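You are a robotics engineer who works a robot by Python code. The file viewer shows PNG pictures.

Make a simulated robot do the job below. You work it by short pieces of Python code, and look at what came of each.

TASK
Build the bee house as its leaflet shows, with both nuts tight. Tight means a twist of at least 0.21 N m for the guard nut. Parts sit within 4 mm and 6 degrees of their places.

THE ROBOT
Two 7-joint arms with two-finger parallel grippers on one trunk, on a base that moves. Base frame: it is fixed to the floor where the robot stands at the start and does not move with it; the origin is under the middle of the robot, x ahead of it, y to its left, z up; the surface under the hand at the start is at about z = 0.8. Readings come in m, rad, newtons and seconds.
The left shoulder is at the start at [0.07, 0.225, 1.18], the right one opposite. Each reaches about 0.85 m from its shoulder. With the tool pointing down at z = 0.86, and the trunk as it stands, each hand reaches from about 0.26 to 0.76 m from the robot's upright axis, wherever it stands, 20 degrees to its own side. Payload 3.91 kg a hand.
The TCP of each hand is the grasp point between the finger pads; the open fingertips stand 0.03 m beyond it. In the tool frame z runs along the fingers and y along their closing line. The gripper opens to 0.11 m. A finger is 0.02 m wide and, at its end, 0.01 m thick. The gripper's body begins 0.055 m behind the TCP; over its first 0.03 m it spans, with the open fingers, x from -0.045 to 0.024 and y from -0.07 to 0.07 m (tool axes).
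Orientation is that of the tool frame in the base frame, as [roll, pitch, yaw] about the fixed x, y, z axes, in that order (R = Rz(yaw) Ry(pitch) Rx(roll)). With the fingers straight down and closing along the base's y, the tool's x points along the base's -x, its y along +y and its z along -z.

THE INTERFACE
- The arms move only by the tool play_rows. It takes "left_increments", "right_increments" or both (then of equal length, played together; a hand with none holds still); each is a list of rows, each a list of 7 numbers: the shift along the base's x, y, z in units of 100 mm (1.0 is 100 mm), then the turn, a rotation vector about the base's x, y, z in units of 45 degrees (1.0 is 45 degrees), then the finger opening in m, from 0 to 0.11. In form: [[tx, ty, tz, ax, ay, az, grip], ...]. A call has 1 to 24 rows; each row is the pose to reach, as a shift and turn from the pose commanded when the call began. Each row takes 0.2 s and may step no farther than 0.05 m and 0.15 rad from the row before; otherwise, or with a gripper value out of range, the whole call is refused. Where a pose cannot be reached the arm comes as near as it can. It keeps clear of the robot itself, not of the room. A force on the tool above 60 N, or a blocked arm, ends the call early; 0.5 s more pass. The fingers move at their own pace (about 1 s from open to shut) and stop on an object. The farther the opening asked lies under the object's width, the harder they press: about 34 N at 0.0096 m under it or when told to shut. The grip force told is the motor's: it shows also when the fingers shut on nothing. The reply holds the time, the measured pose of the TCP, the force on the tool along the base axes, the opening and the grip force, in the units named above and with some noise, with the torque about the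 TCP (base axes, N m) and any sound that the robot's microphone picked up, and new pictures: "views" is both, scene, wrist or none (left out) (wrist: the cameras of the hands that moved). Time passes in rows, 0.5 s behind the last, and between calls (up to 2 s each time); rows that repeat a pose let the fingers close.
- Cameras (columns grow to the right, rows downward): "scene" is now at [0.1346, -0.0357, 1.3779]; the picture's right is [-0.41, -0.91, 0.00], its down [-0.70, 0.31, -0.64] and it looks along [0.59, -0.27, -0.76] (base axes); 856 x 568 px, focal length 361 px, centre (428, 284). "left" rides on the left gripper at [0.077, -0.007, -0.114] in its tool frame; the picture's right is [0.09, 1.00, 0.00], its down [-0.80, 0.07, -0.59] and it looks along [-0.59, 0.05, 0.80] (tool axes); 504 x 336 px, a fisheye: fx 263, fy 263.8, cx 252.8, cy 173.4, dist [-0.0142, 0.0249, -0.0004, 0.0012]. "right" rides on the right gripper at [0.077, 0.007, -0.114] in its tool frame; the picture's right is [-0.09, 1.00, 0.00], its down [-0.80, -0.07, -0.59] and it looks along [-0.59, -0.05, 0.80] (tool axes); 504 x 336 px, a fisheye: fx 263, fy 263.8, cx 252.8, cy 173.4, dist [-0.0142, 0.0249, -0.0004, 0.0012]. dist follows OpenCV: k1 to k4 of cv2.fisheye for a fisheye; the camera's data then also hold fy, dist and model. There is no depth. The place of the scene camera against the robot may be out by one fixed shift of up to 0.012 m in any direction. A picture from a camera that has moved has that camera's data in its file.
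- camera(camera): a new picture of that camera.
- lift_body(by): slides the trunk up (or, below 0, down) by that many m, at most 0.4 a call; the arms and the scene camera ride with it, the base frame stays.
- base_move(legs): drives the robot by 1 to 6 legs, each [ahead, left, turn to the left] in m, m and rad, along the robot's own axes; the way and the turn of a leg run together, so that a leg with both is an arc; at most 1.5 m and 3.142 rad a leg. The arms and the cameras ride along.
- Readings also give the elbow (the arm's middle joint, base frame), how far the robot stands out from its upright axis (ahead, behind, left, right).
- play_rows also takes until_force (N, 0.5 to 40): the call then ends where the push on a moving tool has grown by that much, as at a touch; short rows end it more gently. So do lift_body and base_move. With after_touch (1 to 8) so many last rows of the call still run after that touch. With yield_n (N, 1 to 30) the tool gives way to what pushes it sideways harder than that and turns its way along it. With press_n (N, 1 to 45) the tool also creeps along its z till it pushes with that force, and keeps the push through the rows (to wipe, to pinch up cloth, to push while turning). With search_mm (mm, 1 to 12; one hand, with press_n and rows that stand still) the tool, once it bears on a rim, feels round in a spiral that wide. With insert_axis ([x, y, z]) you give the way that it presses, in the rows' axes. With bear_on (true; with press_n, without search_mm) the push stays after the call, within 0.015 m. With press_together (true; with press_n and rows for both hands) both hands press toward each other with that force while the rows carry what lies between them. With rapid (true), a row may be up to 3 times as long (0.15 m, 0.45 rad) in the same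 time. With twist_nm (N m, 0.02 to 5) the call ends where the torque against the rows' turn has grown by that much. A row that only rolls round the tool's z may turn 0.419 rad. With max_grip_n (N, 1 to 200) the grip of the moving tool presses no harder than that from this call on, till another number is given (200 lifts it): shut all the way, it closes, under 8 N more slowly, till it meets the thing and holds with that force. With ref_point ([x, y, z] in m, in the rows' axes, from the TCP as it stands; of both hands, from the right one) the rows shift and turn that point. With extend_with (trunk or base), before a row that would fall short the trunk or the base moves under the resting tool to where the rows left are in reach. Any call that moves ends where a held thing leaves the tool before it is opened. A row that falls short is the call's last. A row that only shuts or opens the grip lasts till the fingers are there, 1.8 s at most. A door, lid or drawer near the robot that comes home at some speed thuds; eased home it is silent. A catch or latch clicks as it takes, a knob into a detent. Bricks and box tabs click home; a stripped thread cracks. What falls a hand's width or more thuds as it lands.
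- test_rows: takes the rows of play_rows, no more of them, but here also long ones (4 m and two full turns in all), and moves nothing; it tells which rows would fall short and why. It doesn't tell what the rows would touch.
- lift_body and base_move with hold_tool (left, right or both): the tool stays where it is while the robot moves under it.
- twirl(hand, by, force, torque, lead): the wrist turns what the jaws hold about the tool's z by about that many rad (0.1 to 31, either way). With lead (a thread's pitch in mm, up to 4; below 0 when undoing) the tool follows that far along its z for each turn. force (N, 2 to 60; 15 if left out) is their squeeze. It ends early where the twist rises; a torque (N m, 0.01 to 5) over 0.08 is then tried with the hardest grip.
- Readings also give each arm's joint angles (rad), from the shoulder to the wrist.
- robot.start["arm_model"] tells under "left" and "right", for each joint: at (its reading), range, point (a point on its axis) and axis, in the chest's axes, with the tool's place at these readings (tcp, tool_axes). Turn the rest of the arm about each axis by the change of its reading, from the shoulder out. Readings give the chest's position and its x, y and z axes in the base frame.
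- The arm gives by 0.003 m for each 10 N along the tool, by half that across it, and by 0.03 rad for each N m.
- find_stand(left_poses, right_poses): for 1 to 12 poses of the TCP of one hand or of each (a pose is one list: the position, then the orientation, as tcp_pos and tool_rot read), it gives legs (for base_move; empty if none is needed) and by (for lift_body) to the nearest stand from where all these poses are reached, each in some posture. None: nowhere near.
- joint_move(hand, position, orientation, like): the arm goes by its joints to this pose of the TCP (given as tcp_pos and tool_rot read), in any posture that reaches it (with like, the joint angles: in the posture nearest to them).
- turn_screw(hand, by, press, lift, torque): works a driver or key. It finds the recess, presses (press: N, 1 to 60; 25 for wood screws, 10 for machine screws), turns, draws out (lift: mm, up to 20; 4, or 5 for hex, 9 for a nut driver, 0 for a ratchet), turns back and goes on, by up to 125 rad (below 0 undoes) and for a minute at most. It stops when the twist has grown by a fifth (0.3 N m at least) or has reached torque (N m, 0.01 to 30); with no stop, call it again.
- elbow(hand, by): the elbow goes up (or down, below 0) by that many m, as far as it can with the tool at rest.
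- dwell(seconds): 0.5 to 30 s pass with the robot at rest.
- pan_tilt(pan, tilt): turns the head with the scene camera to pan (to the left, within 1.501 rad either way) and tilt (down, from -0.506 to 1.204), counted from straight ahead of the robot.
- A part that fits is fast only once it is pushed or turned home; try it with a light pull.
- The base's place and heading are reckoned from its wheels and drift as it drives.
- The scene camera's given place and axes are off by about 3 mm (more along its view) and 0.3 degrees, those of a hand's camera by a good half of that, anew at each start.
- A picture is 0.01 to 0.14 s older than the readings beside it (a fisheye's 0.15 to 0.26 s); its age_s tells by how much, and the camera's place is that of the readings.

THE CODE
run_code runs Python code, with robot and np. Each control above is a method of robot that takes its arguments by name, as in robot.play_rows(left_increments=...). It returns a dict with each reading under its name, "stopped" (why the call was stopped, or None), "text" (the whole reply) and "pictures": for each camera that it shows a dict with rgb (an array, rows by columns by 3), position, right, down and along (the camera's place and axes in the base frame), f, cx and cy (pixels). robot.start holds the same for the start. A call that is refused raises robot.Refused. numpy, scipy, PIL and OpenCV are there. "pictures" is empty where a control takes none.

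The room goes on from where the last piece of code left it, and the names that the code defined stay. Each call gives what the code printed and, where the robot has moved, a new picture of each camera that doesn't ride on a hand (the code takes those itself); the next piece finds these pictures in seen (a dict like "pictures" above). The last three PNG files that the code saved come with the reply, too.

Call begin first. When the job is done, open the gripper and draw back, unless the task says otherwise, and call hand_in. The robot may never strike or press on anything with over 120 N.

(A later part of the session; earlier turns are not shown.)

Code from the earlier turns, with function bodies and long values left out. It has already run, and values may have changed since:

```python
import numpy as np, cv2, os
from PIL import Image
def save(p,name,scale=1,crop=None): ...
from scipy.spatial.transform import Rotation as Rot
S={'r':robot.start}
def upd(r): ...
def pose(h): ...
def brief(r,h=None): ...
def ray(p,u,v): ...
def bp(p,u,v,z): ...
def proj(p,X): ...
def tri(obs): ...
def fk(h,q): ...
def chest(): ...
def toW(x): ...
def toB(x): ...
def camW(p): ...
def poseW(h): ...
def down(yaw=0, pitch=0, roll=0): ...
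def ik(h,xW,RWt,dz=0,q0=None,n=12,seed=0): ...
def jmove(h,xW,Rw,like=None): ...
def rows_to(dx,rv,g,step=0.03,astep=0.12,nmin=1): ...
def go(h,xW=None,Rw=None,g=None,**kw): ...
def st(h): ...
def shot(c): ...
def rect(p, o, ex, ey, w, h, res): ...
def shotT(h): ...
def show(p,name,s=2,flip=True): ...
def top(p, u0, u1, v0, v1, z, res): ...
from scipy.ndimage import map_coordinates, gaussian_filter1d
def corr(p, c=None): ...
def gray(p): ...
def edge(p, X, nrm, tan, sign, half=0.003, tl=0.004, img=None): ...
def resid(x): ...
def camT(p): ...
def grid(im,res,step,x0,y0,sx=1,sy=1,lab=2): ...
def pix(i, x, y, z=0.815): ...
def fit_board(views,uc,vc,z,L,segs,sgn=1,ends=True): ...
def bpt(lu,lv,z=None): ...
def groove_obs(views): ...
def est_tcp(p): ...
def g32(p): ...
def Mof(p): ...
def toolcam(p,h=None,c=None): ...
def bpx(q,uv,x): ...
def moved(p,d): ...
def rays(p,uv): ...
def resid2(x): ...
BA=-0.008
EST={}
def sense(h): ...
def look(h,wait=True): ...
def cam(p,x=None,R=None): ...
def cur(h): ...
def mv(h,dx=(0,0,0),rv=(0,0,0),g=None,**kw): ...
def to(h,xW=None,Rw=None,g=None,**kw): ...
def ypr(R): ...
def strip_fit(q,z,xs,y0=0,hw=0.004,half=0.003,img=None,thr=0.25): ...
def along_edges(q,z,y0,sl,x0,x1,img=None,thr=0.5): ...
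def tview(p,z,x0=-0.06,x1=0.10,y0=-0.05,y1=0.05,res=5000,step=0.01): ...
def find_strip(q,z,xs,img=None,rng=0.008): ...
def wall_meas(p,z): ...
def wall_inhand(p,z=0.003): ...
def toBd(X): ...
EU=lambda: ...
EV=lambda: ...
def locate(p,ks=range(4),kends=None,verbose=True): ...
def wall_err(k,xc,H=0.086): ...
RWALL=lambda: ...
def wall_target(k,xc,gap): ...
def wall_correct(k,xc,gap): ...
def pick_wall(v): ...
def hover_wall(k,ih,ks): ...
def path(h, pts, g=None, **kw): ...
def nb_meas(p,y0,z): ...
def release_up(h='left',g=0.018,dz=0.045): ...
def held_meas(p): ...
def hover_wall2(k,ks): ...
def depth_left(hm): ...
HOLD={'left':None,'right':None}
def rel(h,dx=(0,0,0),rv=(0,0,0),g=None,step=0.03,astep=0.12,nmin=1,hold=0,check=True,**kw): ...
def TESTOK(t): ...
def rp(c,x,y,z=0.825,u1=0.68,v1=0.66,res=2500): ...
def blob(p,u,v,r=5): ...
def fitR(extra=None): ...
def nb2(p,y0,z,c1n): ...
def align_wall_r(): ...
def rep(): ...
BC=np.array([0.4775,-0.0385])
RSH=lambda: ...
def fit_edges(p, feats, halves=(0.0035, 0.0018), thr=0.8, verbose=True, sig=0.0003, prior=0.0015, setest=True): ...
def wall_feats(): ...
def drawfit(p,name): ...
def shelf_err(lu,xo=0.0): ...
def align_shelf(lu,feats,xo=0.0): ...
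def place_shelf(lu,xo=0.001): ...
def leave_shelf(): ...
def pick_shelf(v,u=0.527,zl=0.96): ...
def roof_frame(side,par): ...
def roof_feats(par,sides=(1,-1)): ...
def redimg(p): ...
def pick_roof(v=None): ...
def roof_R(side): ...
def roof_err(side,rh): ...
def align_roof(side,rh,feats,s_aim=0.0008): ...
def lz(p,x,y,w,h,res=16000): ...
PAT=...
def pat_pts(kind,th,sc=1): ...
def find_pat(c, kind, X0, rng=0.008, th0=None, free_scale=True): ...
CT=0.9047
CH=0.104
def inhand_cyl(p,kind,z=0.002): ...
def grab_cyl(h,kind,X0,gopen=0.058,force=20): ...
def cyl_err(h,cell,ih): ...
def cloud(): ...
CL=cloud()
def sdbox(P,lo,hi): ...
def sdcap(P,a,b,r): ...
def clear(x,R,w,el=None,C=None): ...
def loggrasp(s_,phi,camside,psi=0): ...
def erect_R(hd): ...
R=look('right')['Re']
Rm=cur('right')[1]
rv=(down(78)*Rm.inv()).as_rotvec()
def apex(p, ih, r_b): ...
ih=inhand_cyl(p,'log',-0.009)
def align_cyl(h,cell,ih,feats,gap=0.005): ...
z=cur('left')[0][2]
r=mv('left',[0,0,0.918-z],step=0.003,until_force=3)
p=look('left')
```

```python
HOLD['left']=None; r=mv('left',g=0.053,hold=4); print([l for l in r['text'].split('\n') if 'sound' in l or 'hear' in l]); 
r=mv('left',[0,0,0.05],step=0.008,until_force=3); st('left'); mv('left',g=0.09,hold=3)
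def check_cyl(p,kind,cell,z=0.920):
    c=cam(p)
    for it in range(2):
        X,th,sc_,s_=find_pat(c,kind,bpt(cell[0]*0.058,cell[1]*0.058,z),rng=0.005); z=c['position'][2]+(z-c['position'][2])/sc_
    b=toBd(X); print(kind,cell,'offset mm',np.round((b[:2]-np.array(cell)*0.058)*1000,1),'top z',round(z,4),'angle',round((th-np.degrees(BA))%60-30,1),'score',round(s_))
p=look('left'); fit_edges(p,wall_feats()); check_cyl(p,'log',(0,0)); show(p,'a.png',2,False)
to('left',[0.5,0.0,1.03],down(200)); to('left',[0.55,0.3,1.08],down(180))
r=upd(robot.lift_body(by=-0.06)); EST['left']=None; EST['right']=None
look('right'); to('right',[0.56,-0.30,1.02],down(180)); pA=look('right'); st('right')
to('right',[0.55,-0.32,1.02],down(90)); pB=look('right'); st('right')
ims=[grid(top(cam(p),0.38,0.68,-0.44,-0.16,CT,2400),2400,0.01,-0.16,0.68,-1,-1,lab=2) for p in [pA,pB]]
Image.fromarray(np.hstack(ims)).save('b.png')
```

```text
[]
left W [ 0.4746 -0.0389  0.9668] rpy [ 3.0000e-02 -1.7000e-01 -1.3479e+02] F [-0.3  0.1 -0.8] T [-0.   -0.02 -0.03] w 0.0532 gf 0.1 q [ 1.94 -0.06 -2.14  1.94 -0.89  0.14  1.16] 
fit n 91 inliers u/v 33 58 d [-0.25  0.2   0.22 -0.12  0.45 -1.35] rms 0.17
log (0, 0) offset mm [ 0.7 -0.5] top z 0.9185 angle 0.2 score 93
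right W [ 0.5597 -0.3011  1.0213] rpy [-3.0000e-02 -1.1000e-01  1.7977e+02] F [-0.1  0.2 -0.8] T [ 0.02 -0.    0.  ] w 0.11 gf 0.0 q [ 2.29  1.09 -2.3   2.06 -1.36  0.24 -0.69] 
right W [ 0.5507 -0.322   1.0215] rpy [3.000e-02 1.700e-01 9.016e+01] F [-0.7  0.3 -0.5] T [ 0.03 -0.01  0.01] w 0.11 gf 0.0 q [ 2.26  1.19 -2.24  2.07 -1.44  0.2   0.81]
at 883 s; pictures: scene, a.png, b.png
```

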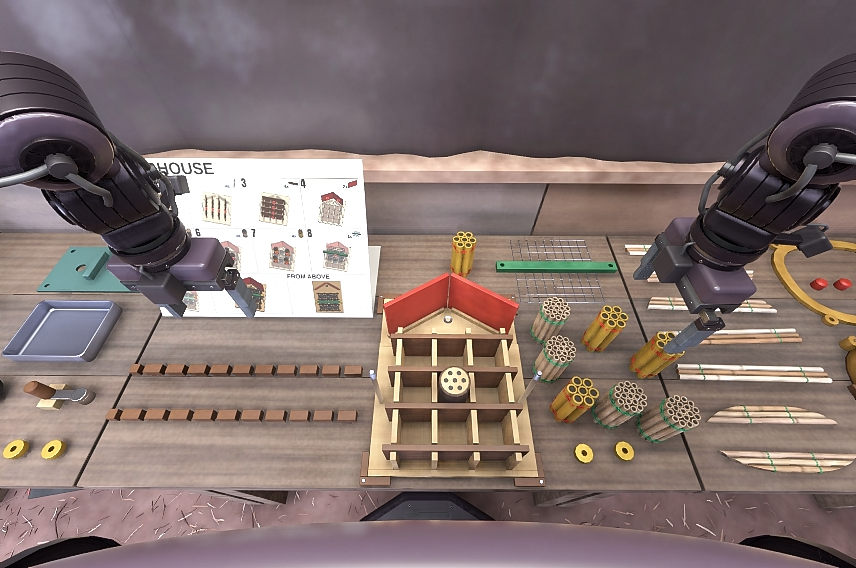

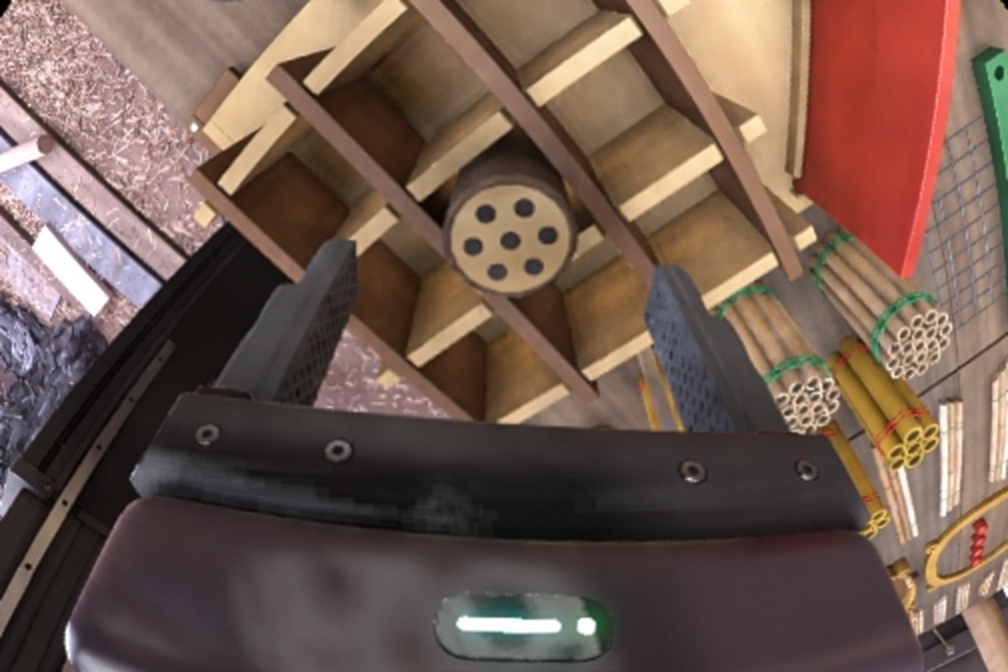

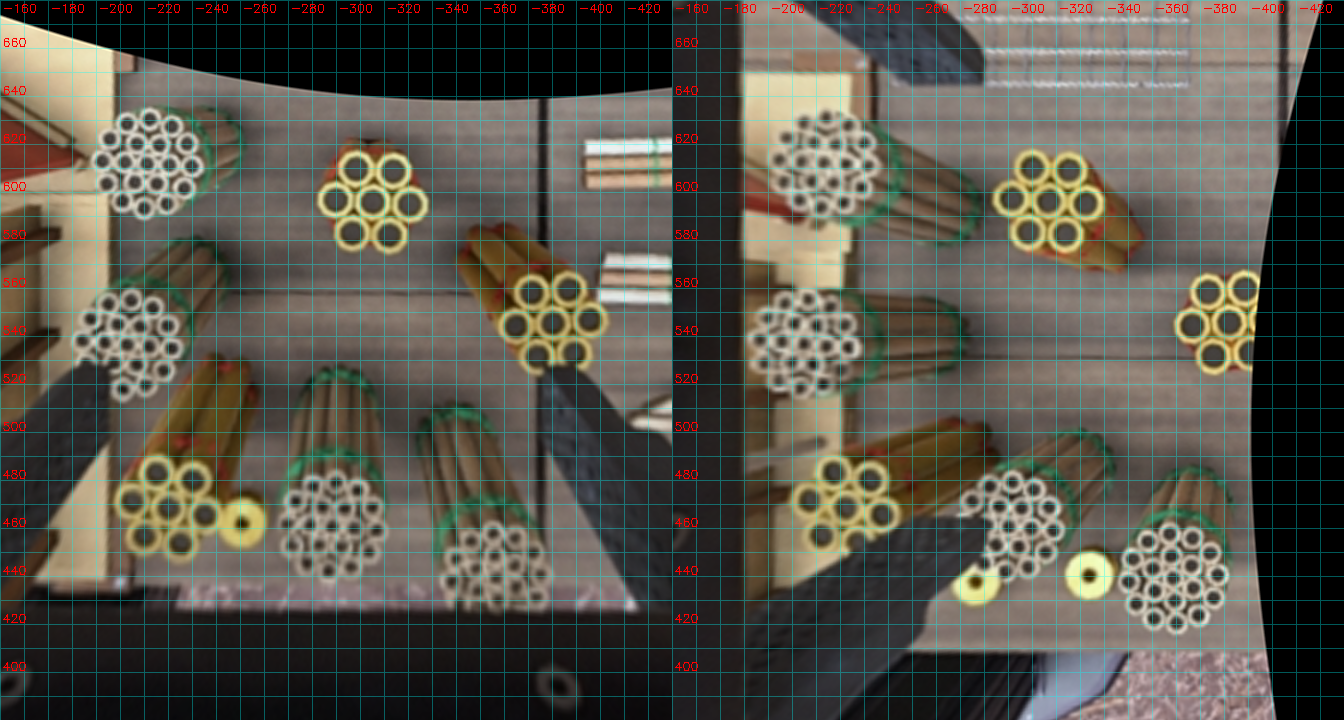

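```python
PAT['reed']=([(0,1,0),(0.00945,6,0),(0.0184,12,0)],0.0018,0.0039)
IT={'R1':('reed',0.612,-0.223),'R2':('reed',0.537,-0.215),'R3':('reed',0.461,-0.299),'R4':('reed',0.440,-0.367),'B1':('bamboo',0.596,-0.316),'B2':('bamboo',0.545,-0.391),'B3':('bamboo',0.468,-0.231)}
ITEM={}
for k,(kind,u,v) in IT.items():
    res=[find_pat(cam(p),kind,np.array([u,v,CT]),rng=0.004) for p in [pA,pB]]
    print(k,[(np.round(a[0][:2],4),round(a[1],1),round(a[2],3),round(a[3])) for a in res], np.round(tri([(cam(p),*proj(cam(p),a[0])[0]) for p,a in zip([pA,pB],res)])[0],4))
    b=max(res,key=lambda a:a[3]); ITEM[k]=dict(kind=kind,X=(res[0][0]+res[1][0])/2,th=b[1])
ITEM['B4']=dict(kind='bamboo',X=np.array([0.7716,-0.0735,CT]),th=24.0)
def cylcloud(X,z0,z1,r=0.0235): return np.array([[X[0]+r*np.cos(a),X[1]+r*np.sin(a),z] for a in np.arange(0,6.28,0.15) for z in np.linspace(z0,z1,6)])
POSTS={'postL':cylcloud(bpt(0,0.118),0.85,0.948,0.004),'postR':cylcloud(bpt(0,-0.118),0.85,0.948,0.004)}
PLACED={(0,0):'log'}
def plan(k,cell):
    it=ITEM[k]; C1={j:cylcloud(o['X'],0.86,CT) for j,o in ITEM.items() if j!=k}; C1.update(POSTS); C1['roof']=CL['roof']
    C2={str(c):cylcloud(bpt(c[0]*0.058,c[1]*0.058),0.89,0.921) for c in PLACED}; C2.update(POSTS); C2['roof']=CL['roof']
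    Y=np.arange(60,286,3.0)
    c1=[min(v[1] for v in clear(np.array([*it['X'][:2],CT-0.007]),down(y),0.058,C=C1).values()) for y in Y]
    best=None
    for y1,a in zip(Y,c1):
        for m_ in range(-4,5):
            y2=y1+(29.5-it['th'])+60*m_
            if not 100<=y2<=260: continue
            b=min(v[1] for v in clear(bpt(cell[0]*0.058,cell[1]*0.058,0.918),down(y2),0.053,C=C2).values())
            sc=min(a,14)+2*min(b,10)-abs(y2-y1)*0.01-abs(y1-170)*0.005
            if best is None or sc>best[0]: best=(sc,y1,y2,a,b)
    return best
print(plan('R1',(1,0)),plan('R2',(0,1)))
for dz in [0,0.05]:
    for X in [[0.44,-0.367,0.897],[0.44,-0.367,1.03],[0.47,-0.24,1.06],[0.42,0.02,1.05],[0.42,0.02,0.918],[0.77,-0.074,0.897]]:
        print(dz,X,[(round(m_,2),np.round(q_,2)) for m_,q_,e_ in ik('right',X,down(170),dz=dz,n=1,q0=S['r']['right_joint angles'])])
```

```text
R1 [(array([ 0.6119, -0.221 ]), np.float64(26.5), np.float64(1.009), 114), (array([ 0.6124, -0.223 ]), np.float64(26.4), np.float64(1.009), 84)] [ 0.6123 -0.2212  0.9033]
R2 [(array([ 0.5365, -0.2128]), np.float64(25.0), np.float64(1.009), 91), (array([ 0.5369, -0.2149]), np.float64(24.9), np.float64(1.004), 81)] [ 0.5363 -0.2126  0.9028]
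R3 [(array([ 0.4606, -0.2982]), np.float64(25.3), np.float64(1.002), 76), (array([ 0.4606, -0.3002]), np.float64(25.4), np.float64(1.008), 91)] [ 0.4592 -0.2985  0.902 ]
R4 [(array([ 0.4393, -0.3666]), np.float64(4.2), np.float64(1.003), 52), (array([ 0.4391, -0.3686]), np.float64(4.4), np.float64(1.009), 114)] [ 0.4371 -0.3678  0.9013]
B1 [(array([ 0.5959, -0.3152]), np.float64(26.5), np.float64(0.994), 115), (array([ 0.5964, -0.3167]), np.float64(26.7), np.float64(0.995), 106)] [ 0.5962 -0.3157  0.9034]
B2 [(array([ 0.5454, -0.3903]), np.float64(34.9), np.float64(0.991), 93), (array([ 0.5458, -0.3921]), np.float64(35.1), np.float64(0.999), 100)] [ 0.5452 -0.3915  0.9029]
B3 [(array([ 0.4681, -0.23  ]), np.float64(18.8), np.float64(0.99), 91), (array([ 0.4685, -0.232 ]), np.float64(18.9), np.float64(0.988), 93)] [ 0.4673 -0.2299  0.9026]
(np.float64(33.96473521498721), np.float64(171.0), np.float64(174.02647850127912), 23, 29) (np.float64(33.440203528590196), np.float64(171.0), np.float64(115.52035285902002), 31, 19)
0 [0.44, -0.367, 0.897] [(np.float64(0.25), array([-0.28,  1.9 , -0.26,  2.26, -0.95, -0.08, -0.73]))]
0 [0.44, -0.367, 1.03] []
0 [0.47, -0.24, 1.06] [(np.float64(0.05), array([ 2.44,  1.11, -2.2 ,  2.43, -1.42,  0.37, -0.17]))]
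0 [0.42, 0.02, 1.05] [(np.float64(0.29), array([ 2.25,  0.14, -1.82,  2.22, -1.04,  0.44,  0.72]))]
0 [0.42, 0.02, 0.918] [(np.float64(0.4), array([ 1.84,  0.03, -2.01,  2.11, -1.07,  0.03,  0.63]))]
0 [0.77, -0.074, 0.897] [(np.float64(0.3), array([ 1.59, -0.04, -2.19,  0.68, -1.17,  0.48, -0.58]))]
0.05 [0.44, -0.367, 0.897] [(np.float64(0.35), array([ 0.42,  1.56, -0.94,  2.14, -1.12, -0.28, -0.89]))]
0.05 [0.44, -0.367, 1.03] [(np.float64(0.14), array([ 0.08,  2.08, -0.36,  2.38, -1.02,  0.16, -0.66]))]
0.05 [0.47, -0.24, 1.06] [(np.float64(0.09), array([ 2.23,  1.13, -2.18,  2.42, -1.37,  0.18, -0.17]))]
0.05 [0.42, 0.02, 1.05] [(np.float64(0.31), array([ 2.11,  0.09, -1.9 ,  2.21, -1.03,  0.28,  0.71]))]
0.05 [0.42, 0.02, 0.918] [(np.float64(0.37), array([ 1.66,  0.03, -2.05,  2.02, -1.09, -0.12,  0.54]))]
0.05 [0.77, -0.074, 0.897] [(np.float64(0.29), array([ 1.47, -0.11, -2.25,  0.53, -1.1 ,  0.5 , -0.6 ]))]
at 883 s; pictures: none, as the robot has not moved
```

```python
r=upd(robot.base_move(legs=[[-0.08,-0.07,0]])); EST['left']=None; EST['right']=None; print(r['stopped'],r['robot x, y, heading']); look('right'); st('right'); st('left')
def grab_cyl(h,kind,X0,gopen=0.058,deep=0.007):
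    for it in range(3):
        p=look(h); X,th,sc_,s_=find_pat(cam(p),kind,np.array([X0[0],X0[1],CT])); dd=X-p['xe']; print('seen',np.round(X,4),round(th,1),round(sc_,3),round(s_),'off',np.round(dd[:2]*1000,1))
        assert s_>35 and abs(sc_-1)<0.04
        if np.abs(dd[:2]).max()<0.0009: break
        mv(h,[dd[0]*0.85,dd[1]*0.85,0],hold=1,g=gopen)
    r=mv(h,[0,0,CT-deep-p['xe'][2]],step=0.008,until_force=3,g=gopen); assert not r['stopped'],r['stopped']
    zp=look(h)['xe'][2]
    r=mv(h,g=0.0,hold=6); st(h); HOLD[h]=r[h+'_grip_width']; assert 0.035<HOLD[h]<0.05
    r=mv(h,[0,0,0.012],step=0.004,until_force=6); assert not r['stopped']
    p=look(h); ih=inhand_cyl(p,kind,-deep); ih['zp']=zp; print(ih); 
    upd(robot.dwell(seconds=1.5)); p=look(h); i2=inhand_cyl(p,kind,-deep); print(i2); assert abs(i2['X'][2]-ih['X'][2])<0.003
    return ih,p
def fetch(k,cell):
    it=ITEM[k]; sc,y1,y2,a,b=plan(k,cell); print(k,cell,'yaws',y1,round(y2,1),'room',a,b); it['y1']=y1; it['y2']=y2
    X=it['X']; R=cur('right')[1]; y0=ypr(R)[2]%360
    if abs(y1-y0)>150: to('right',None,down((y0+y1)/2))
    to('right',[X[0],X[1],1.0],down(y1),g=0.058); look('right'); to('right',[X[0],X[1],0.955],down(y1),step=0.015)
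    return grab_cyl('right',it['kind'],X)
ih,p=fetch('R1',(1,0)); Image.fromarray(tview(p,ih['X'][2])).save('a.png')
```

```text
None [0.1102, -0.2857, -0.301]
right W [ 0.4725 -0.3913  1.0204] rpy [3.000e-02 1.700e-01 9.033e+01] F [-0.3  0.2  0.4] T [ 0.04 -0.02 -0.01] w 0.11 gf 0.0 q [ 2.26  1.19 -2.24  2.07 -1.44  0.2   0.8 ] 
left W [0.4712 0.2329 1.0194] rpy [ 1.5000e-01  2.3000e-01 -1.7971e+02] F [-0.7  0.2  0.2] T [-0.02  0.   -0.03] w 0.0902 gf 0.1 q [ 2.37  1.1  -2.38  2.11 -1.32  0.24 -0.66] 
R1 (1, 0) yaws 171.0 174.0 room 23 29
seen [ 0.6141 -0.221   0.9047] 26.5 1.002 97 off [2.1 0.5]
seen [ 0.6138 -0.2209  0.9047] 26.5 1.007 97 off [ 0.3 -0.1]
right W [ 0.6136 -0.2209  0.8973] rpy [ 9.0000e-02 -6.0000e-02  1.7089e+02] F [-1.1 -0.   1.4] T [0.03 0.02 0.  ] w 0.0461 gf 33.8 q [ 1.78  0.4  -2.2   1.42 -1.05  0.27 -0.38] 
{'X': array([ 0.00011541, -0.00028377, -0.00772447]), 'th': np.float64(24.121257031987643), 's': np.float64(76.46318816005112), 'zp': np.float64(0.8969492299314289)}
{'X': array([ 0.00013464, -0.00028375, -0.0077655 ]), 'th': np.float64(24.121160528502966), 's': np.float64(80.2930648850062)}
at 900 s; pictures: scene, a.png
```

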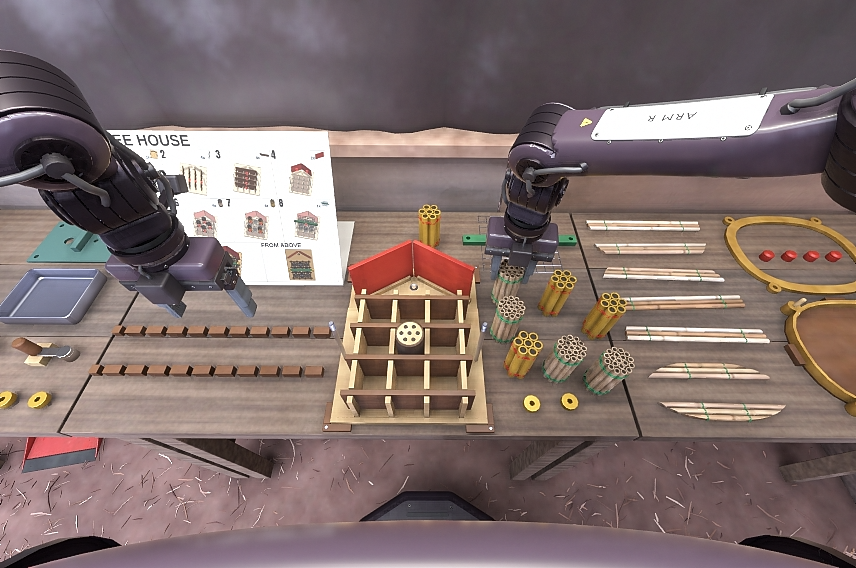

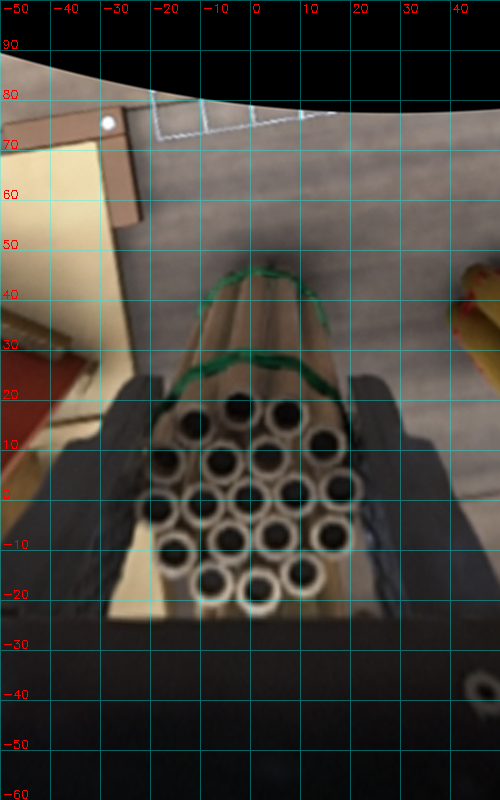

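```python
def band_x(p,kind,ih):
    # outermost point of the lower tie on the hand's centre line (a tilt gauge)
    q=toolcam(p); zb=ih['X'][2]+0.092; xs=np.arange(0.008,0.036,0.0002); out=[]
    a=np.asarray(p['rgb']).astype(float); g=(a[...,1]-a[...,0]) if kind=='reed' else (a[...,0]-1.25*a[...,1])
    pr=0
    for y in np.linspace(-0.004,0.004,5):
        uv=proj(q,np.stack([xs,0*xs+y,0*xs+zb],1)); pr=pr+map_coordinates(g,[uv[:,1],uv[:,0]],order=1)
    return round(xs[gaussian_filter1d(pr,3).argmax()]*1000,1)
def carry(k,cell,ih,p):
    it=ITEM[k]; kind=it['kind']; b0=band_x(p,kind,ih); x=cur('right')[0]; t=bpt(cell[0]*0.058,cell[1]*0.058); y2=it['y2']
    r=to('right',[x[0],x[1],1.025],step=0.012); assert not r['stopped']
    if x[1]<-0.26: to('right',[max(x[0],0.48),-0.24,1.055],step=0.015)
    else: to('right',[x[0],x[1],1.055],step=0.012)
    r=to('right',[t[0],t[1],1.055],down(y2),step=0.015,astep=0.08); assert not r['stopped']
    look('right'); r=to('right',[t[0],t[1],1.028],down(y2),step=0.01); assert not r['stopped']
    p=look('right'); i2=inhand_cyl(p,kind,ih['X'][2]); print(i2,'tie',b0,'->',band_x(p,kind,i2))
    fit_edges(p,wall_feats(),halves=(0.006,0.003,0.0018),prior=0.004); print(cyl_err('right',cell,i2)); drawfit(p,'b.png')
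    assert abs(i2['X'][2]-ih['X'][2])<0.003
    return i2,p
def setdown(k,cell,ih):
    it=ITEM[k]; kind=it['kind']; h='right'
    p=align_cyl(h,cell,ih,wall_feats())
    z=cur(h)[0][2]; r=mv(h,[0,0,-0.02],step=0.002,until_force=3); assert not r['stopped'],'rim'
    z=cur(h)[0][2]; r=mv(h,[0,0,0.9175-z],step=0.003,until_force=4); st(h)
    assert cur(h)[0][2]<0.9225,'high'
    HOLD[h]=None; r=mv(h,g=0.052,hold=4)
    r=mv(h,[0,0,0.05],step=0.008,until_force=3); st(h); assert not r['stopped']
    mv(h,[0,0,0.02],g=0.075,hold=2)
    PLACED[cell]=kind; ITEM.pop(k)
    p=look(h); fit_edges(p,wall_feats()); check_cyl(p,kind,cell); show(p,'a.png',2,False)
    mv(h,[0,0,0.02])
ih,p=carry('R1',(1,0),ih,p)
```

```text
{'X': array([ 0.00017039, -0.00026491, -0.00783068]), 'th': np.float64(24.10555564962869), 's': np.float64(74.14692063624705)} tie 21.0 -> 21.0
fit n 58 inliers u/v 22 34 d [-0.47 -3.39  1.8  -0.33  0.07 -3.78] rms 0.21
(array([-0.00019417, -0.00394471,  0.04202575]), np.float64(0.32065397289235875))
at 910 s; pictures: scene, b.png
```

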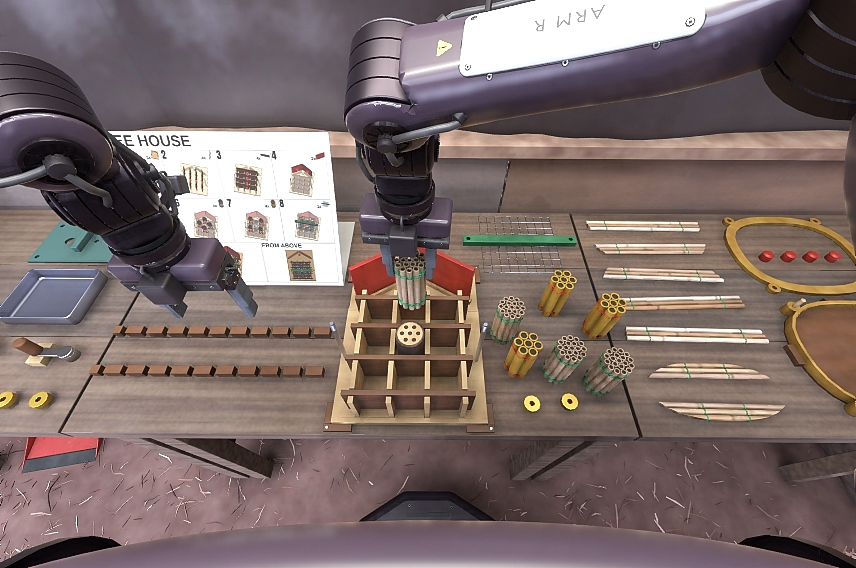

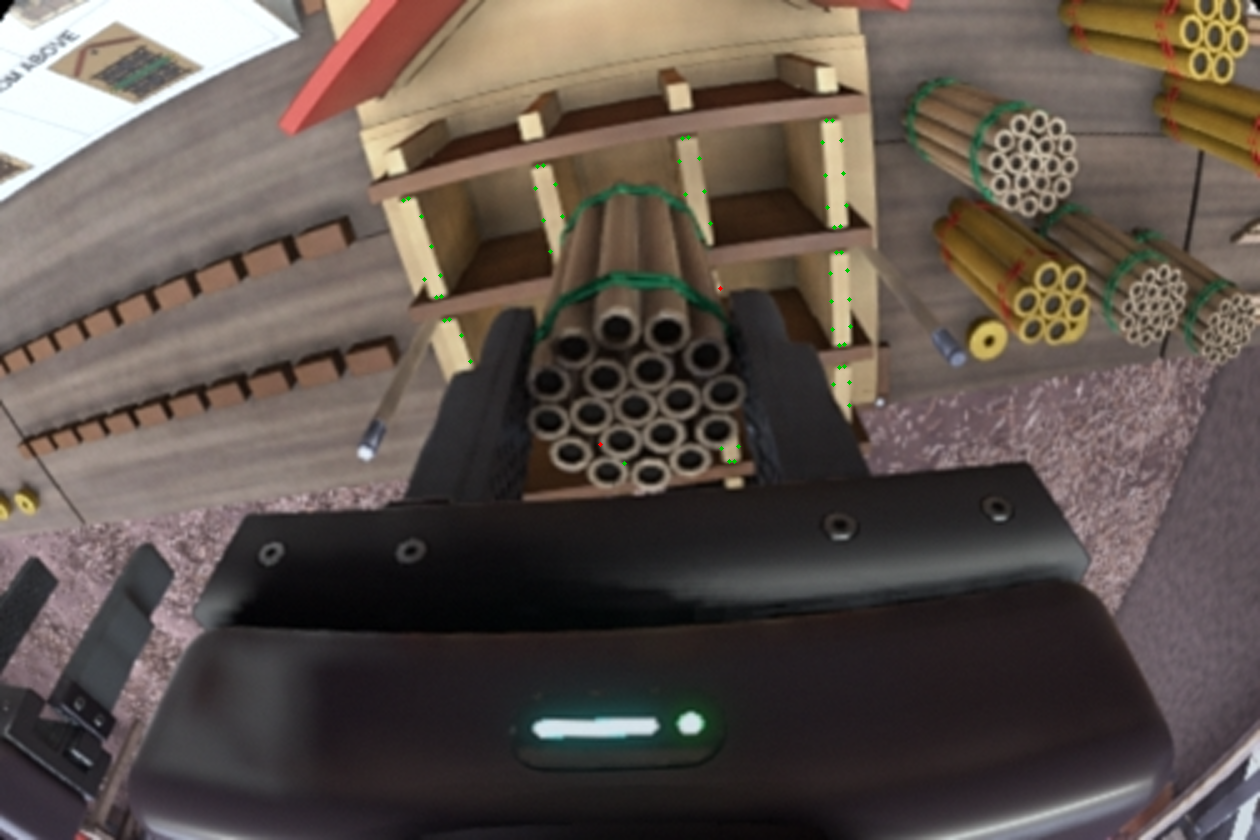

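```python
BC=BC+np.array([0.0005,0.0034]); BA=BA+0.003; EST['right']=None
look('left'); to('left',[0.50,0.36,1.02],down(180))
setdown('R1',(1,0),ih)
```

```text
fit n 57 inliers u/v 22 33 d [-0.27 -0.03  1.94 -0.2   0.02 -0.91] rms 0.18
[-0.29 -4.11 42.13] 0.3
fit n 62 inliers u/v 26 34 d [ 0.37  1.23  0.14 -0.32  0.24 -1.16] rms 0.19
[0.04 0.54 3.99] 0.4
right W [ 0.5352 -0.0364  0.9179] rpy [  0.32   0.   174.21] F [ 0.1  0.3 -0.3] T [ 0.02 -0.   -0.03] w 0.0461 gf 33.9 q [ 1.84 -0.   -2.13  1.49 -1.03  0.3   0.04] STOP: stopped in row 19 (right hand): the force on the tool changed by as much as was asked; the commanded pose now lies on the row's line, as far along as the tool got
right W [ 0.5359 -0.0349  0.9681] rpy [  0.32   0.   174.21] F [0.6 0.3 0. ] T [ 0.01  0.03 -0.01] w 0.0518 gf 0.1 q [ 1.93  0.03 -2.06  1.54 -1.11  0.37  0.04] 
fit n 75 inliers u/v 33 38 d [ 0.41  1.33  1.03 -0.1   0.26 -1.52] rms 0.22
reed (1, 0) offset mm [0.7 1. ] top z 0.9215 angle 0.4 score 99
at 927 s; pictures: scene, a.png
```

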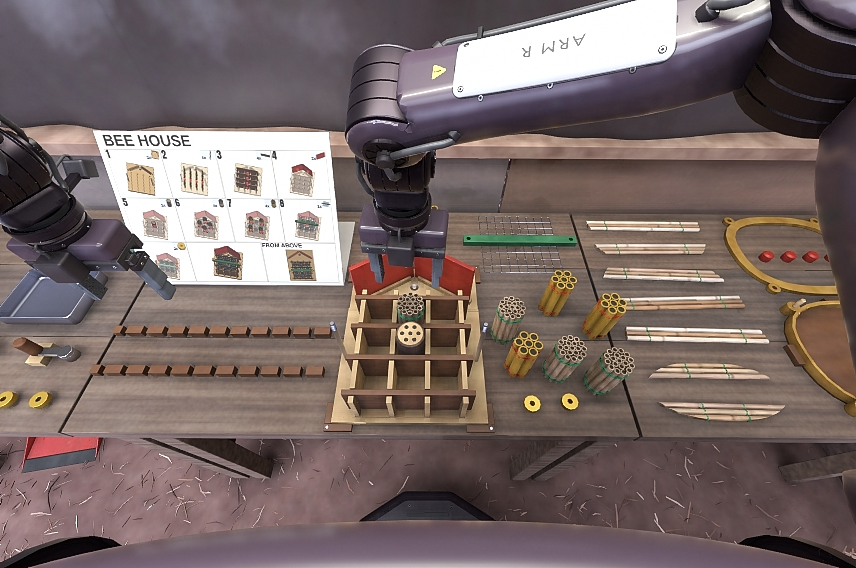

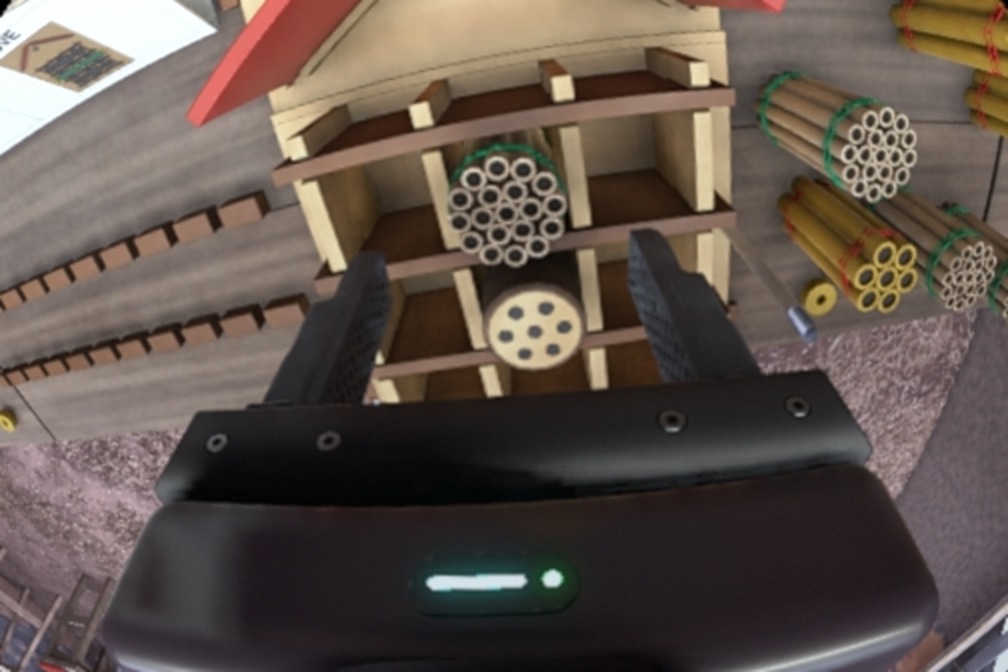

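```python
POSTS={'postL':cylcloud(bpt(0,0.118),0.85,0.948,0.004),'postR':cylcloud(bpt(0,-0.118),0.85,0.948,0.004)}
for o in ITEM.values(): o['X']=o['X']+[0.0015,0.001,0]
def setdown(k,cell,ih):
    it=ITEM[k]; kind=it['kind']; h='right'
    p=align_cyl(h,cell,ih,wall_feats())
    z=cur(h)[0][2]; r=mv(h,[0,0,-0.02],step=0.002,until_force=3); assert not r['stopped'],'rim'
    z=cur(h)[0][2]; r=mv(h,[0,0,0.919-z],step=0.003,until_force=4); st(h)
    assert cur(h)[0][2]<0.9225,'high'
    HOLD[h]=None; r=mv(h,g=0.052,hold=4)
    r=mv(h,[0,0,0.05],step=0.008,until_force=3); st(h); assert not r['stopped']
    mv(h,[0,0,0.02]); mv(h,g=0.075,hold=2)
    PLACED[cell]=kind; ITEM.pop(k)
    p=look(h); fit_edges(p,wall_feats()); check_cyl(p,kind,cell); show(p,'a.png',2,False)
    mv(h,[0,0,0.02])
ih,p=fetch('R2',(0,1)); ih,p=carry('R2',(0,1),ih,p); setdown('R2',(0,1),ih)
```

```text
R2 (0, 1) yaws 225.0 229.5 room 14 11
seen [ 0.5373 -0.2111  0.9047] 25.0 1.004 99 off [-0.5  2. ]
seen [ 0.5365 -0.211   0.9047] 25.1 1.005 109 off [-0.8  0.4]
right W [ 0.5378 -0.2111  0.9002] rpy [ 3.2000e-01  6.0000e-02 -1.3485e+02] F [0.  0.5 0.7] T [ 0.06 -0.01 -0.01] w 0.0463 gf 34.2 q [ 1.87  0.49 -2.25  1.78 -1.    0.14 -1.12] 
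{'X': array([-0.00014504, -0.000375  , -0.00655486]), 'th': np.float64(20.22163475352758), 's': np.float64(69.0208314553736), 'zp': np.float64(0.8983282295782524)}
{'X': array([-0.00011866, -0.00036865, -0.00665887]), 'th': np.float64(20.201647231853133), 's': np.float64(67.12592429657992)}
{'X': array([-0.00024133, -0.00029364, -0.0065493 ]), 'th': np.float64(20.24260817247724), 's': np.float64(85.20799306049757)} tie 20.0 -> 20.0
fit n 76 inliers u/v 28 35 d [ 1.39  1.17  2.4  -0.16 -0.03 -2.7 ] rms 0.19
(array([0.00129819, 0.00032356, 0.04147586]), np.float64(-0.435550689496214))
fit n 75 inliers u/v 28 33 d [ 0.93  2.29  2.12 -0.19 -0.05 -2.25] rms 0.2
[ 1.05  0.38 41.28] -0.4
fit n 71 inliers u/v 28 36 d [ 0.58  1.35  0.88 -0.08 -0.21 -1.4 ] rms 0.19
[0.64 1.03 5.15] -0.4
fit n 72 inliers u/v 29 38 d [-0.2   0.53  0.33  0.01 -0.32 -1.44] rms 0.21
[-0.05  0.15  4.2 ] -0.4
right W [0.4775 0.0218 0.9175] rpy [-3.0000e-02  6.0000e-02 -1.3038e+02] F [ 0.1 -0.6 -1. ] T [-0.02  0.04  0.03] w 0.0461 gf 34.2 q [ 1.83 -0.13 -2.06  1.55 -1.05  0.26 -0.75] 
right W [0.4785 0.0214 0.9676] rpy [-3.0000e-02  6.0000e-02 -1.3038e+02] F [-0.4 -0.2  0.3] T [-0.01 -0.    0.02] w 0.0522 gf 0.1 q [ 1.92 -0.1  -1.98  1.59 -1.11  0.34 -0.74] 
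fit n 82 inliers u/v 30 46 d [ 0.7   0.68 -0.7  -8.41  0.52 -2.43] rms 0.21
reed (0, 1) offset mm [-0.5  0.6] top z 0.9209 angle -0.6 score 110
at 969 s; pictures: scene, b.png, a.png
```

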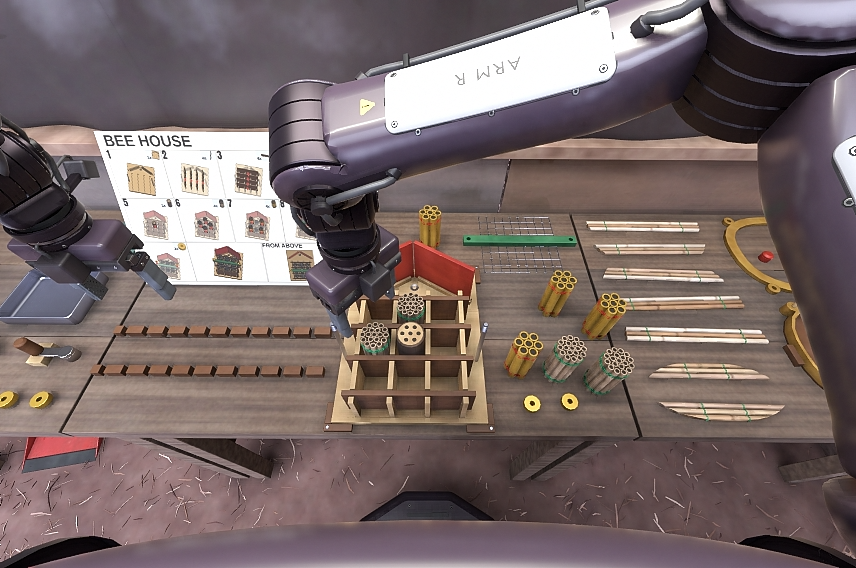

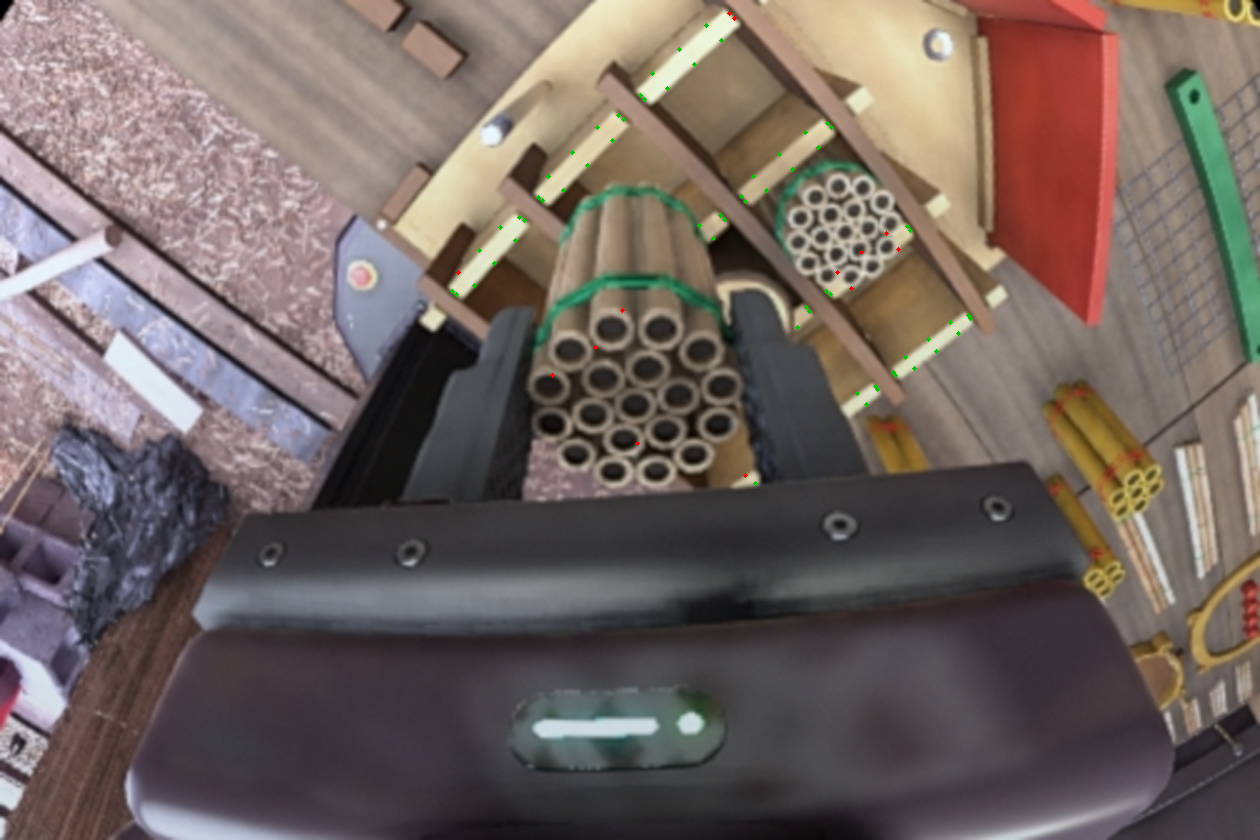

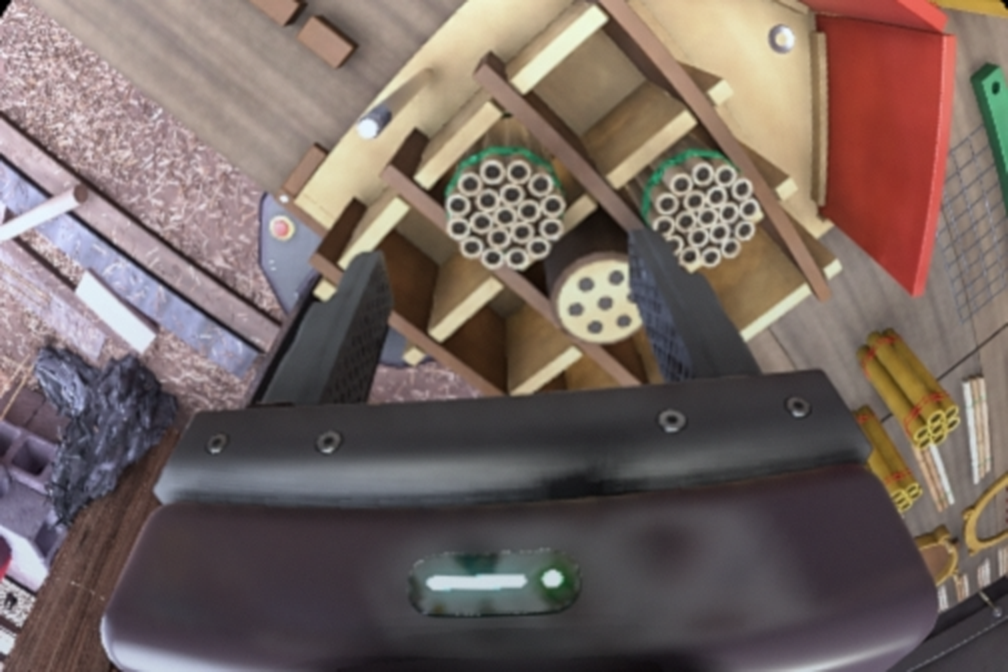

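```python
BC=BC+np.array([-0.0004,-0.001]); EST['right']=None; look('right')
ih,p=fetch('R3',(-1,0)); ih,p=carry('R3',(-1,0),ih,p); setdown('R3',(-1,0),ih)
```

```text
R3 (-1, 0) yaws 216.0 220.1 room 14 11
seen [ 0.4602 -0.2963  0.9047] 25.5 1.004 110 off [-1.9  2.6]
seen [ 0.4603 -0.2971  0.9047] 25.5 1.008 102 off [-0.2 -0.3]
right W [ 0.4604 -0.2985  0.8981] rpy [  -0.15   -0.29 -143.9 ] F [-0.6  0.2  0.3] T [ 0.02  0.01 -0.01] w 0.0462 gf 34.1 q [ 1.8   0.93 -2.15  2.07 -1.16 -0.06 -1.12] 
{'X': array([-0.00070463, -0.00044002, -0.00831437]), 'th': np.float64(10.379330200971957), 's': np.float64(66.9512469285595), 'zp': np.float64(0.8975018632602592)}
{'X': array([-0.00070602, -0.00043674, -0.0083021 ]), 'th': np.float64(10.373752112521153), 's': np.float64(65.64269710767286)}
{'X': array([-0.00066783, -0.00032839, -0.00839802]), 'th': np.float64(10.384425249901607), 's': np.float64(82.89921020361548)} tie 20.0 -> 20.0
fit n 72 inliers u/v 29 39 d [ 1.41  0.3   0.61 -0.19  0.3  -4.66] rms 0.21
(array([0.00103465, 0.00023448, 0.04158292]), np.float64(-0.15829536741903283))
fit n 73 inliers u/v 30 40 d [ 0.61  0.03  0.32 -0.2   0.3  -4.57] rms 0.21
[ 1.16  0.23 41.69] -0.2
fit n 70 inliers u/v 29 38 d [-0.29  0.42  0.2  -0.23  0.36 -4.47] rms 0.21
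[-0.75  0.95  4.81] -0.1
fit n 70 inliers u/v 29 38 d [ 0.33  0.67  0.46 -0.21  0.26 -4.18] rms 0.21
[-0.67 -0.1   5.12] -0.1
right W [ 0.4191 -0.0355  0.9189] rpy [-3.0000e-02 -1.7000e-01 -1.3972e+02] F [ 1.7  0.5 -0.1] T [ 0.04 -0.05  0.  ] w 0.0461 gf 34.1 q [ 1.87  0.04 -2.05  1.91 -1.04  0.14 -0.44] 
right W [ 0.4178 -0.0382  0.9701] rpy [-3.0000e-02 -1.7000e-01 -1.3972e+02] F [ 0.9  0.4 -0.1] T [ 0.    0.03 -0.01] w 0.0524 gf 0.0 q [ 1.97  0.09 -1.97  1.96 -1.09  0.24 -0.43] 
fit n 73 inliers u/v 31 39 d [ 0.31 -0.41  1.21  0.02  0.09 -1.02] rms 0.2
reed (-1, 0) offset mm [ 0.  -0.2] top z 0.9211 angle 0.1 score 116
at 1012 s; pictures: scene, b.png, a.png
```

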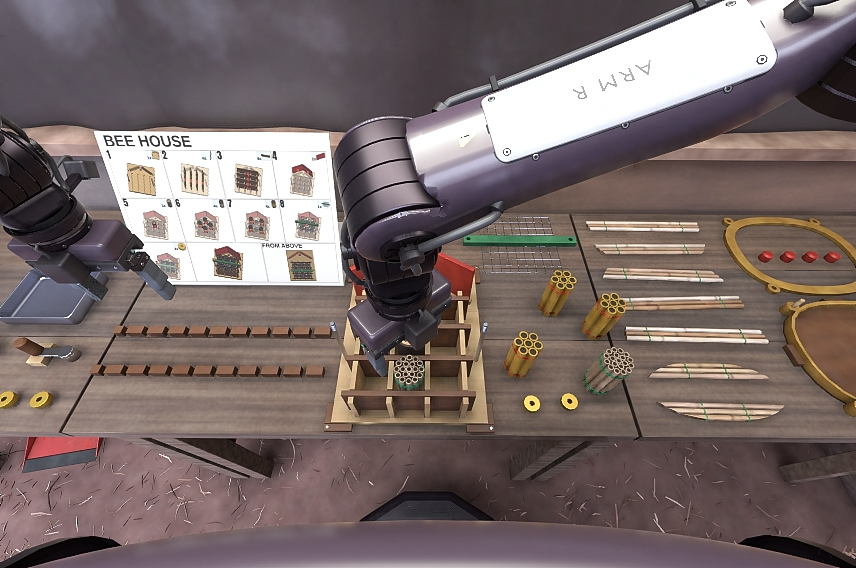

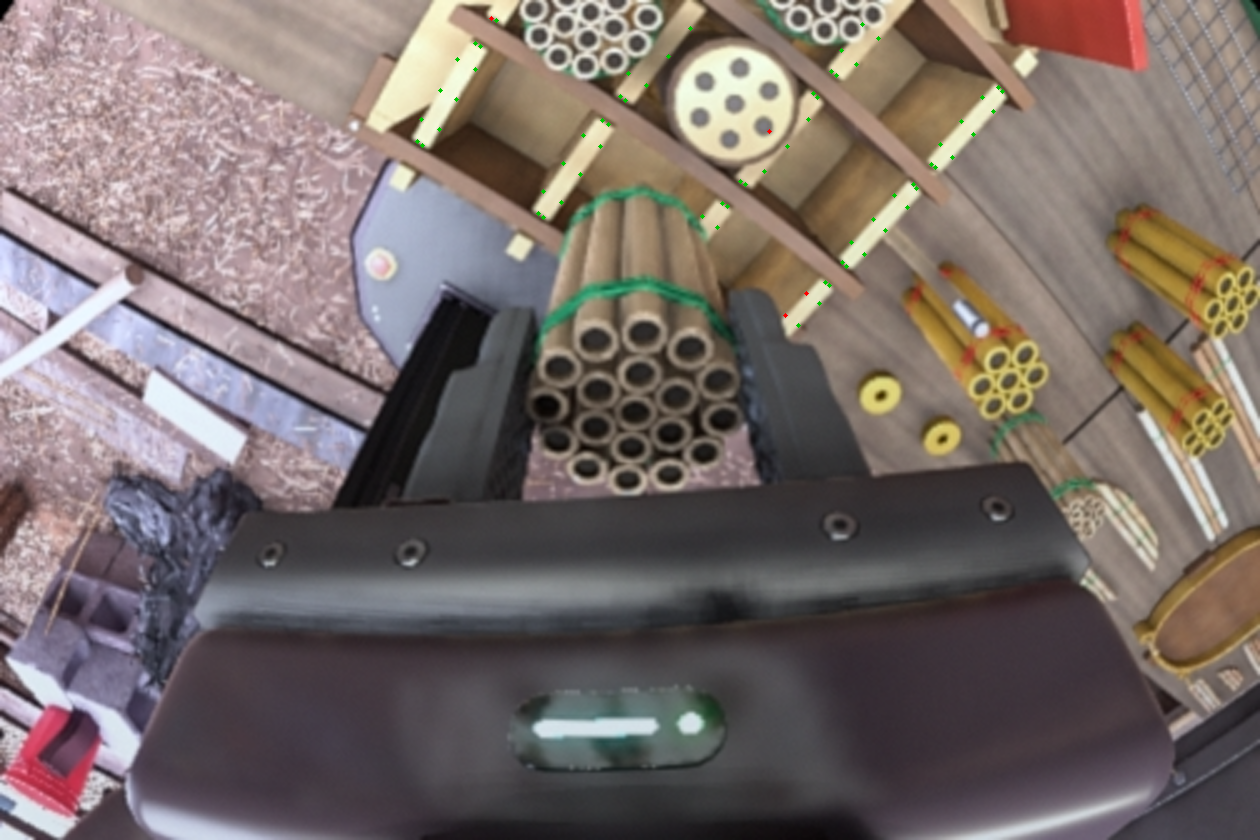

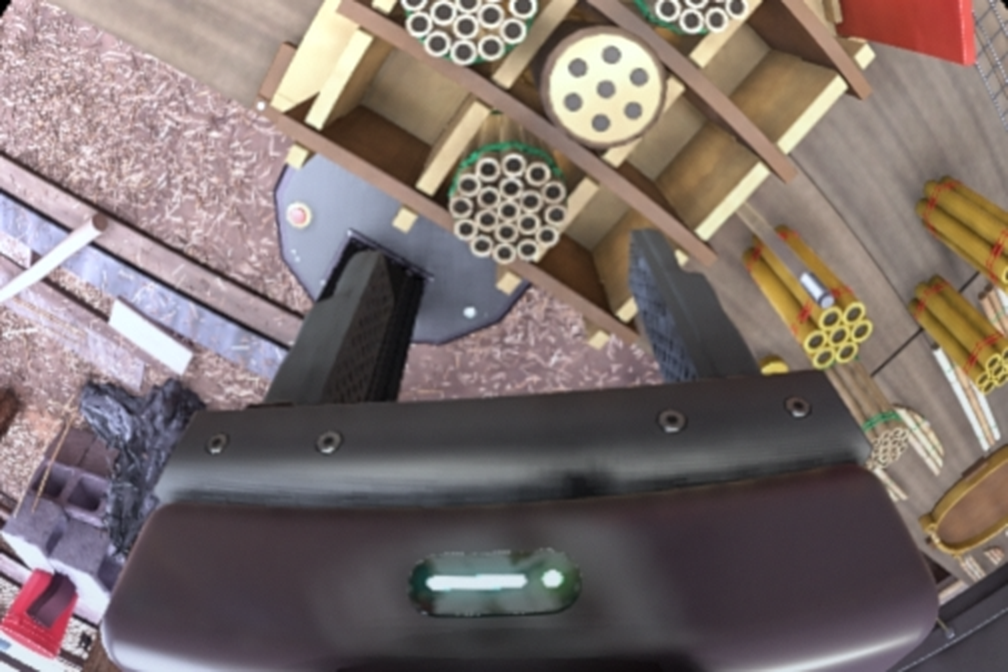

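```python
ih,p=fetch('R4',(0,-1)); ih,p=carry('R4',(0,-1),ih,p); setdown('R4',(0,-1),ih)
```

```text
R4 (0, -1) yaws 165.0 130.1 room 69 11
seen [ 0.4394 -0.3679  0.9047] 4.5 1.009 88 off [-1.1 -1.4]
seen [ 0.4393 -0.3677  0.9047] 4.3 1.006 94 off [0.2 0.2]
right W [ 0.4383 -0.3682  0.8987] rpy [9.0000e-02 6.0000e-02 1.6505e+02] F [ 0.6 -1.3  2.5] T [-0.02  0.04 -0.03] w 0.0467 gf 33.6 q [ 1.82  1.21 -2.17  2.11 -1.21 -0.11 -0.45] 
{'X': array([ 3.93122092e-06, -2.13985952e-04, -6.98311022e-03]), 'th': np.float64(40.68947647244965), 's': np.float64(61.2491770925859), 'zp': np.float64(0.8973281964062142)}
{'X': array([-2.86102489e-06, -2.14015667e-04, -6.96263998e-03]), 'th': np.float64(40.68962666645821), 's': np.float64(67.65366871223195)}
Traceback (most recent call last):
  File "code89", line 12, in carry
    r=to('right',[x[0],x[1],1.025],step=0.012); assert not r['stopped']
  File "code20", line 31, in to
    return mv(h,np.zeros(3) if xW is None else np.array(xW,float)-x,np.zeros(3) if Rw is None else (Rw*R.inv()).as_rotvec(),g,**kw)
  File "code20", line 25, in mv
    x,R=cur(h); r=rel(h,dx,rv,g,**kw); x=x+np.array(dx); R=Rot.from_rotvec(rv)*R; xm,Rm=poseW(h)
                  ~~~^^^^^^^^^^^^^^^^
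  File "code35", line 11, in rel
    if HOLD[h] is not None and G[h]<HOLD[h] and r[h+'_grip_width']<HOLD[h]-0.003: EST[h]=None; raise RuntimeError('lost the thing: '+r['text'])
                                                                                               ^^^^^^^^^^^^^^^^^^^^^^^^^^^^^^^^^^^^^^^^^^^^^^^^
RuntimeError: lost the thing: t: 1028.6
left_tcp_pos: [0.6506, -0.0016, 1.0199]
left_tool_rot: [-3.138, -0.001, -0.299]
left_contact_force: [-0.3, -0.6, 0.2]
left_ft_torque: [-0.02, 0.01, 0.01]
left_grip_width: 0.0902
left_grasp_force: 0.1
left_joint angles: [2.435, 1.237, -2.506, 1.773, -1.419, 0.223, -1.14]
left_elbow: [0.4052, 0.1538, 1.3214]
right_tcp_pos: [0.3748, -0.6789, 0.9631]
right_tool_rot: [-3.141, 0.001, -0.564]
right_contact_force: [-0.6, -0.1, 0.0]
right_ft_torque: [-0.04, -0.02, 0.0]
right_grip_width: 0.0003
right_grasp_force: 5.8
right_joint angles: [1.936, 1.262, -2.056, 2.185, -1.396, 0.009, -0.41]
right_elbow: [0.1282, -0.8191, 1.2795]
right joints allow a turn about the tool's z of: [3.316, -2.618]
trunk travel left (down, up): [-0.744, 0.196]
robot x, y, heading: [0.1103, -0.2856, -0.301]
stands out: [0.537, 0.265, 0.578, 0.578]
chest position: [0.1151, -0.2848, 1.2483]
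chest axes: [[0.955, -0.2967, -0.0036], [0.2967, 0.955, -0.0002], [0.0035, -0.0009, 1.0]]
head pan, tilt: [-0.002, 0.948]
stopped in row 6 (right hand): the held thing left the tool; the commanded pose is now the measured one
at 1029 s; pictures: scene
```

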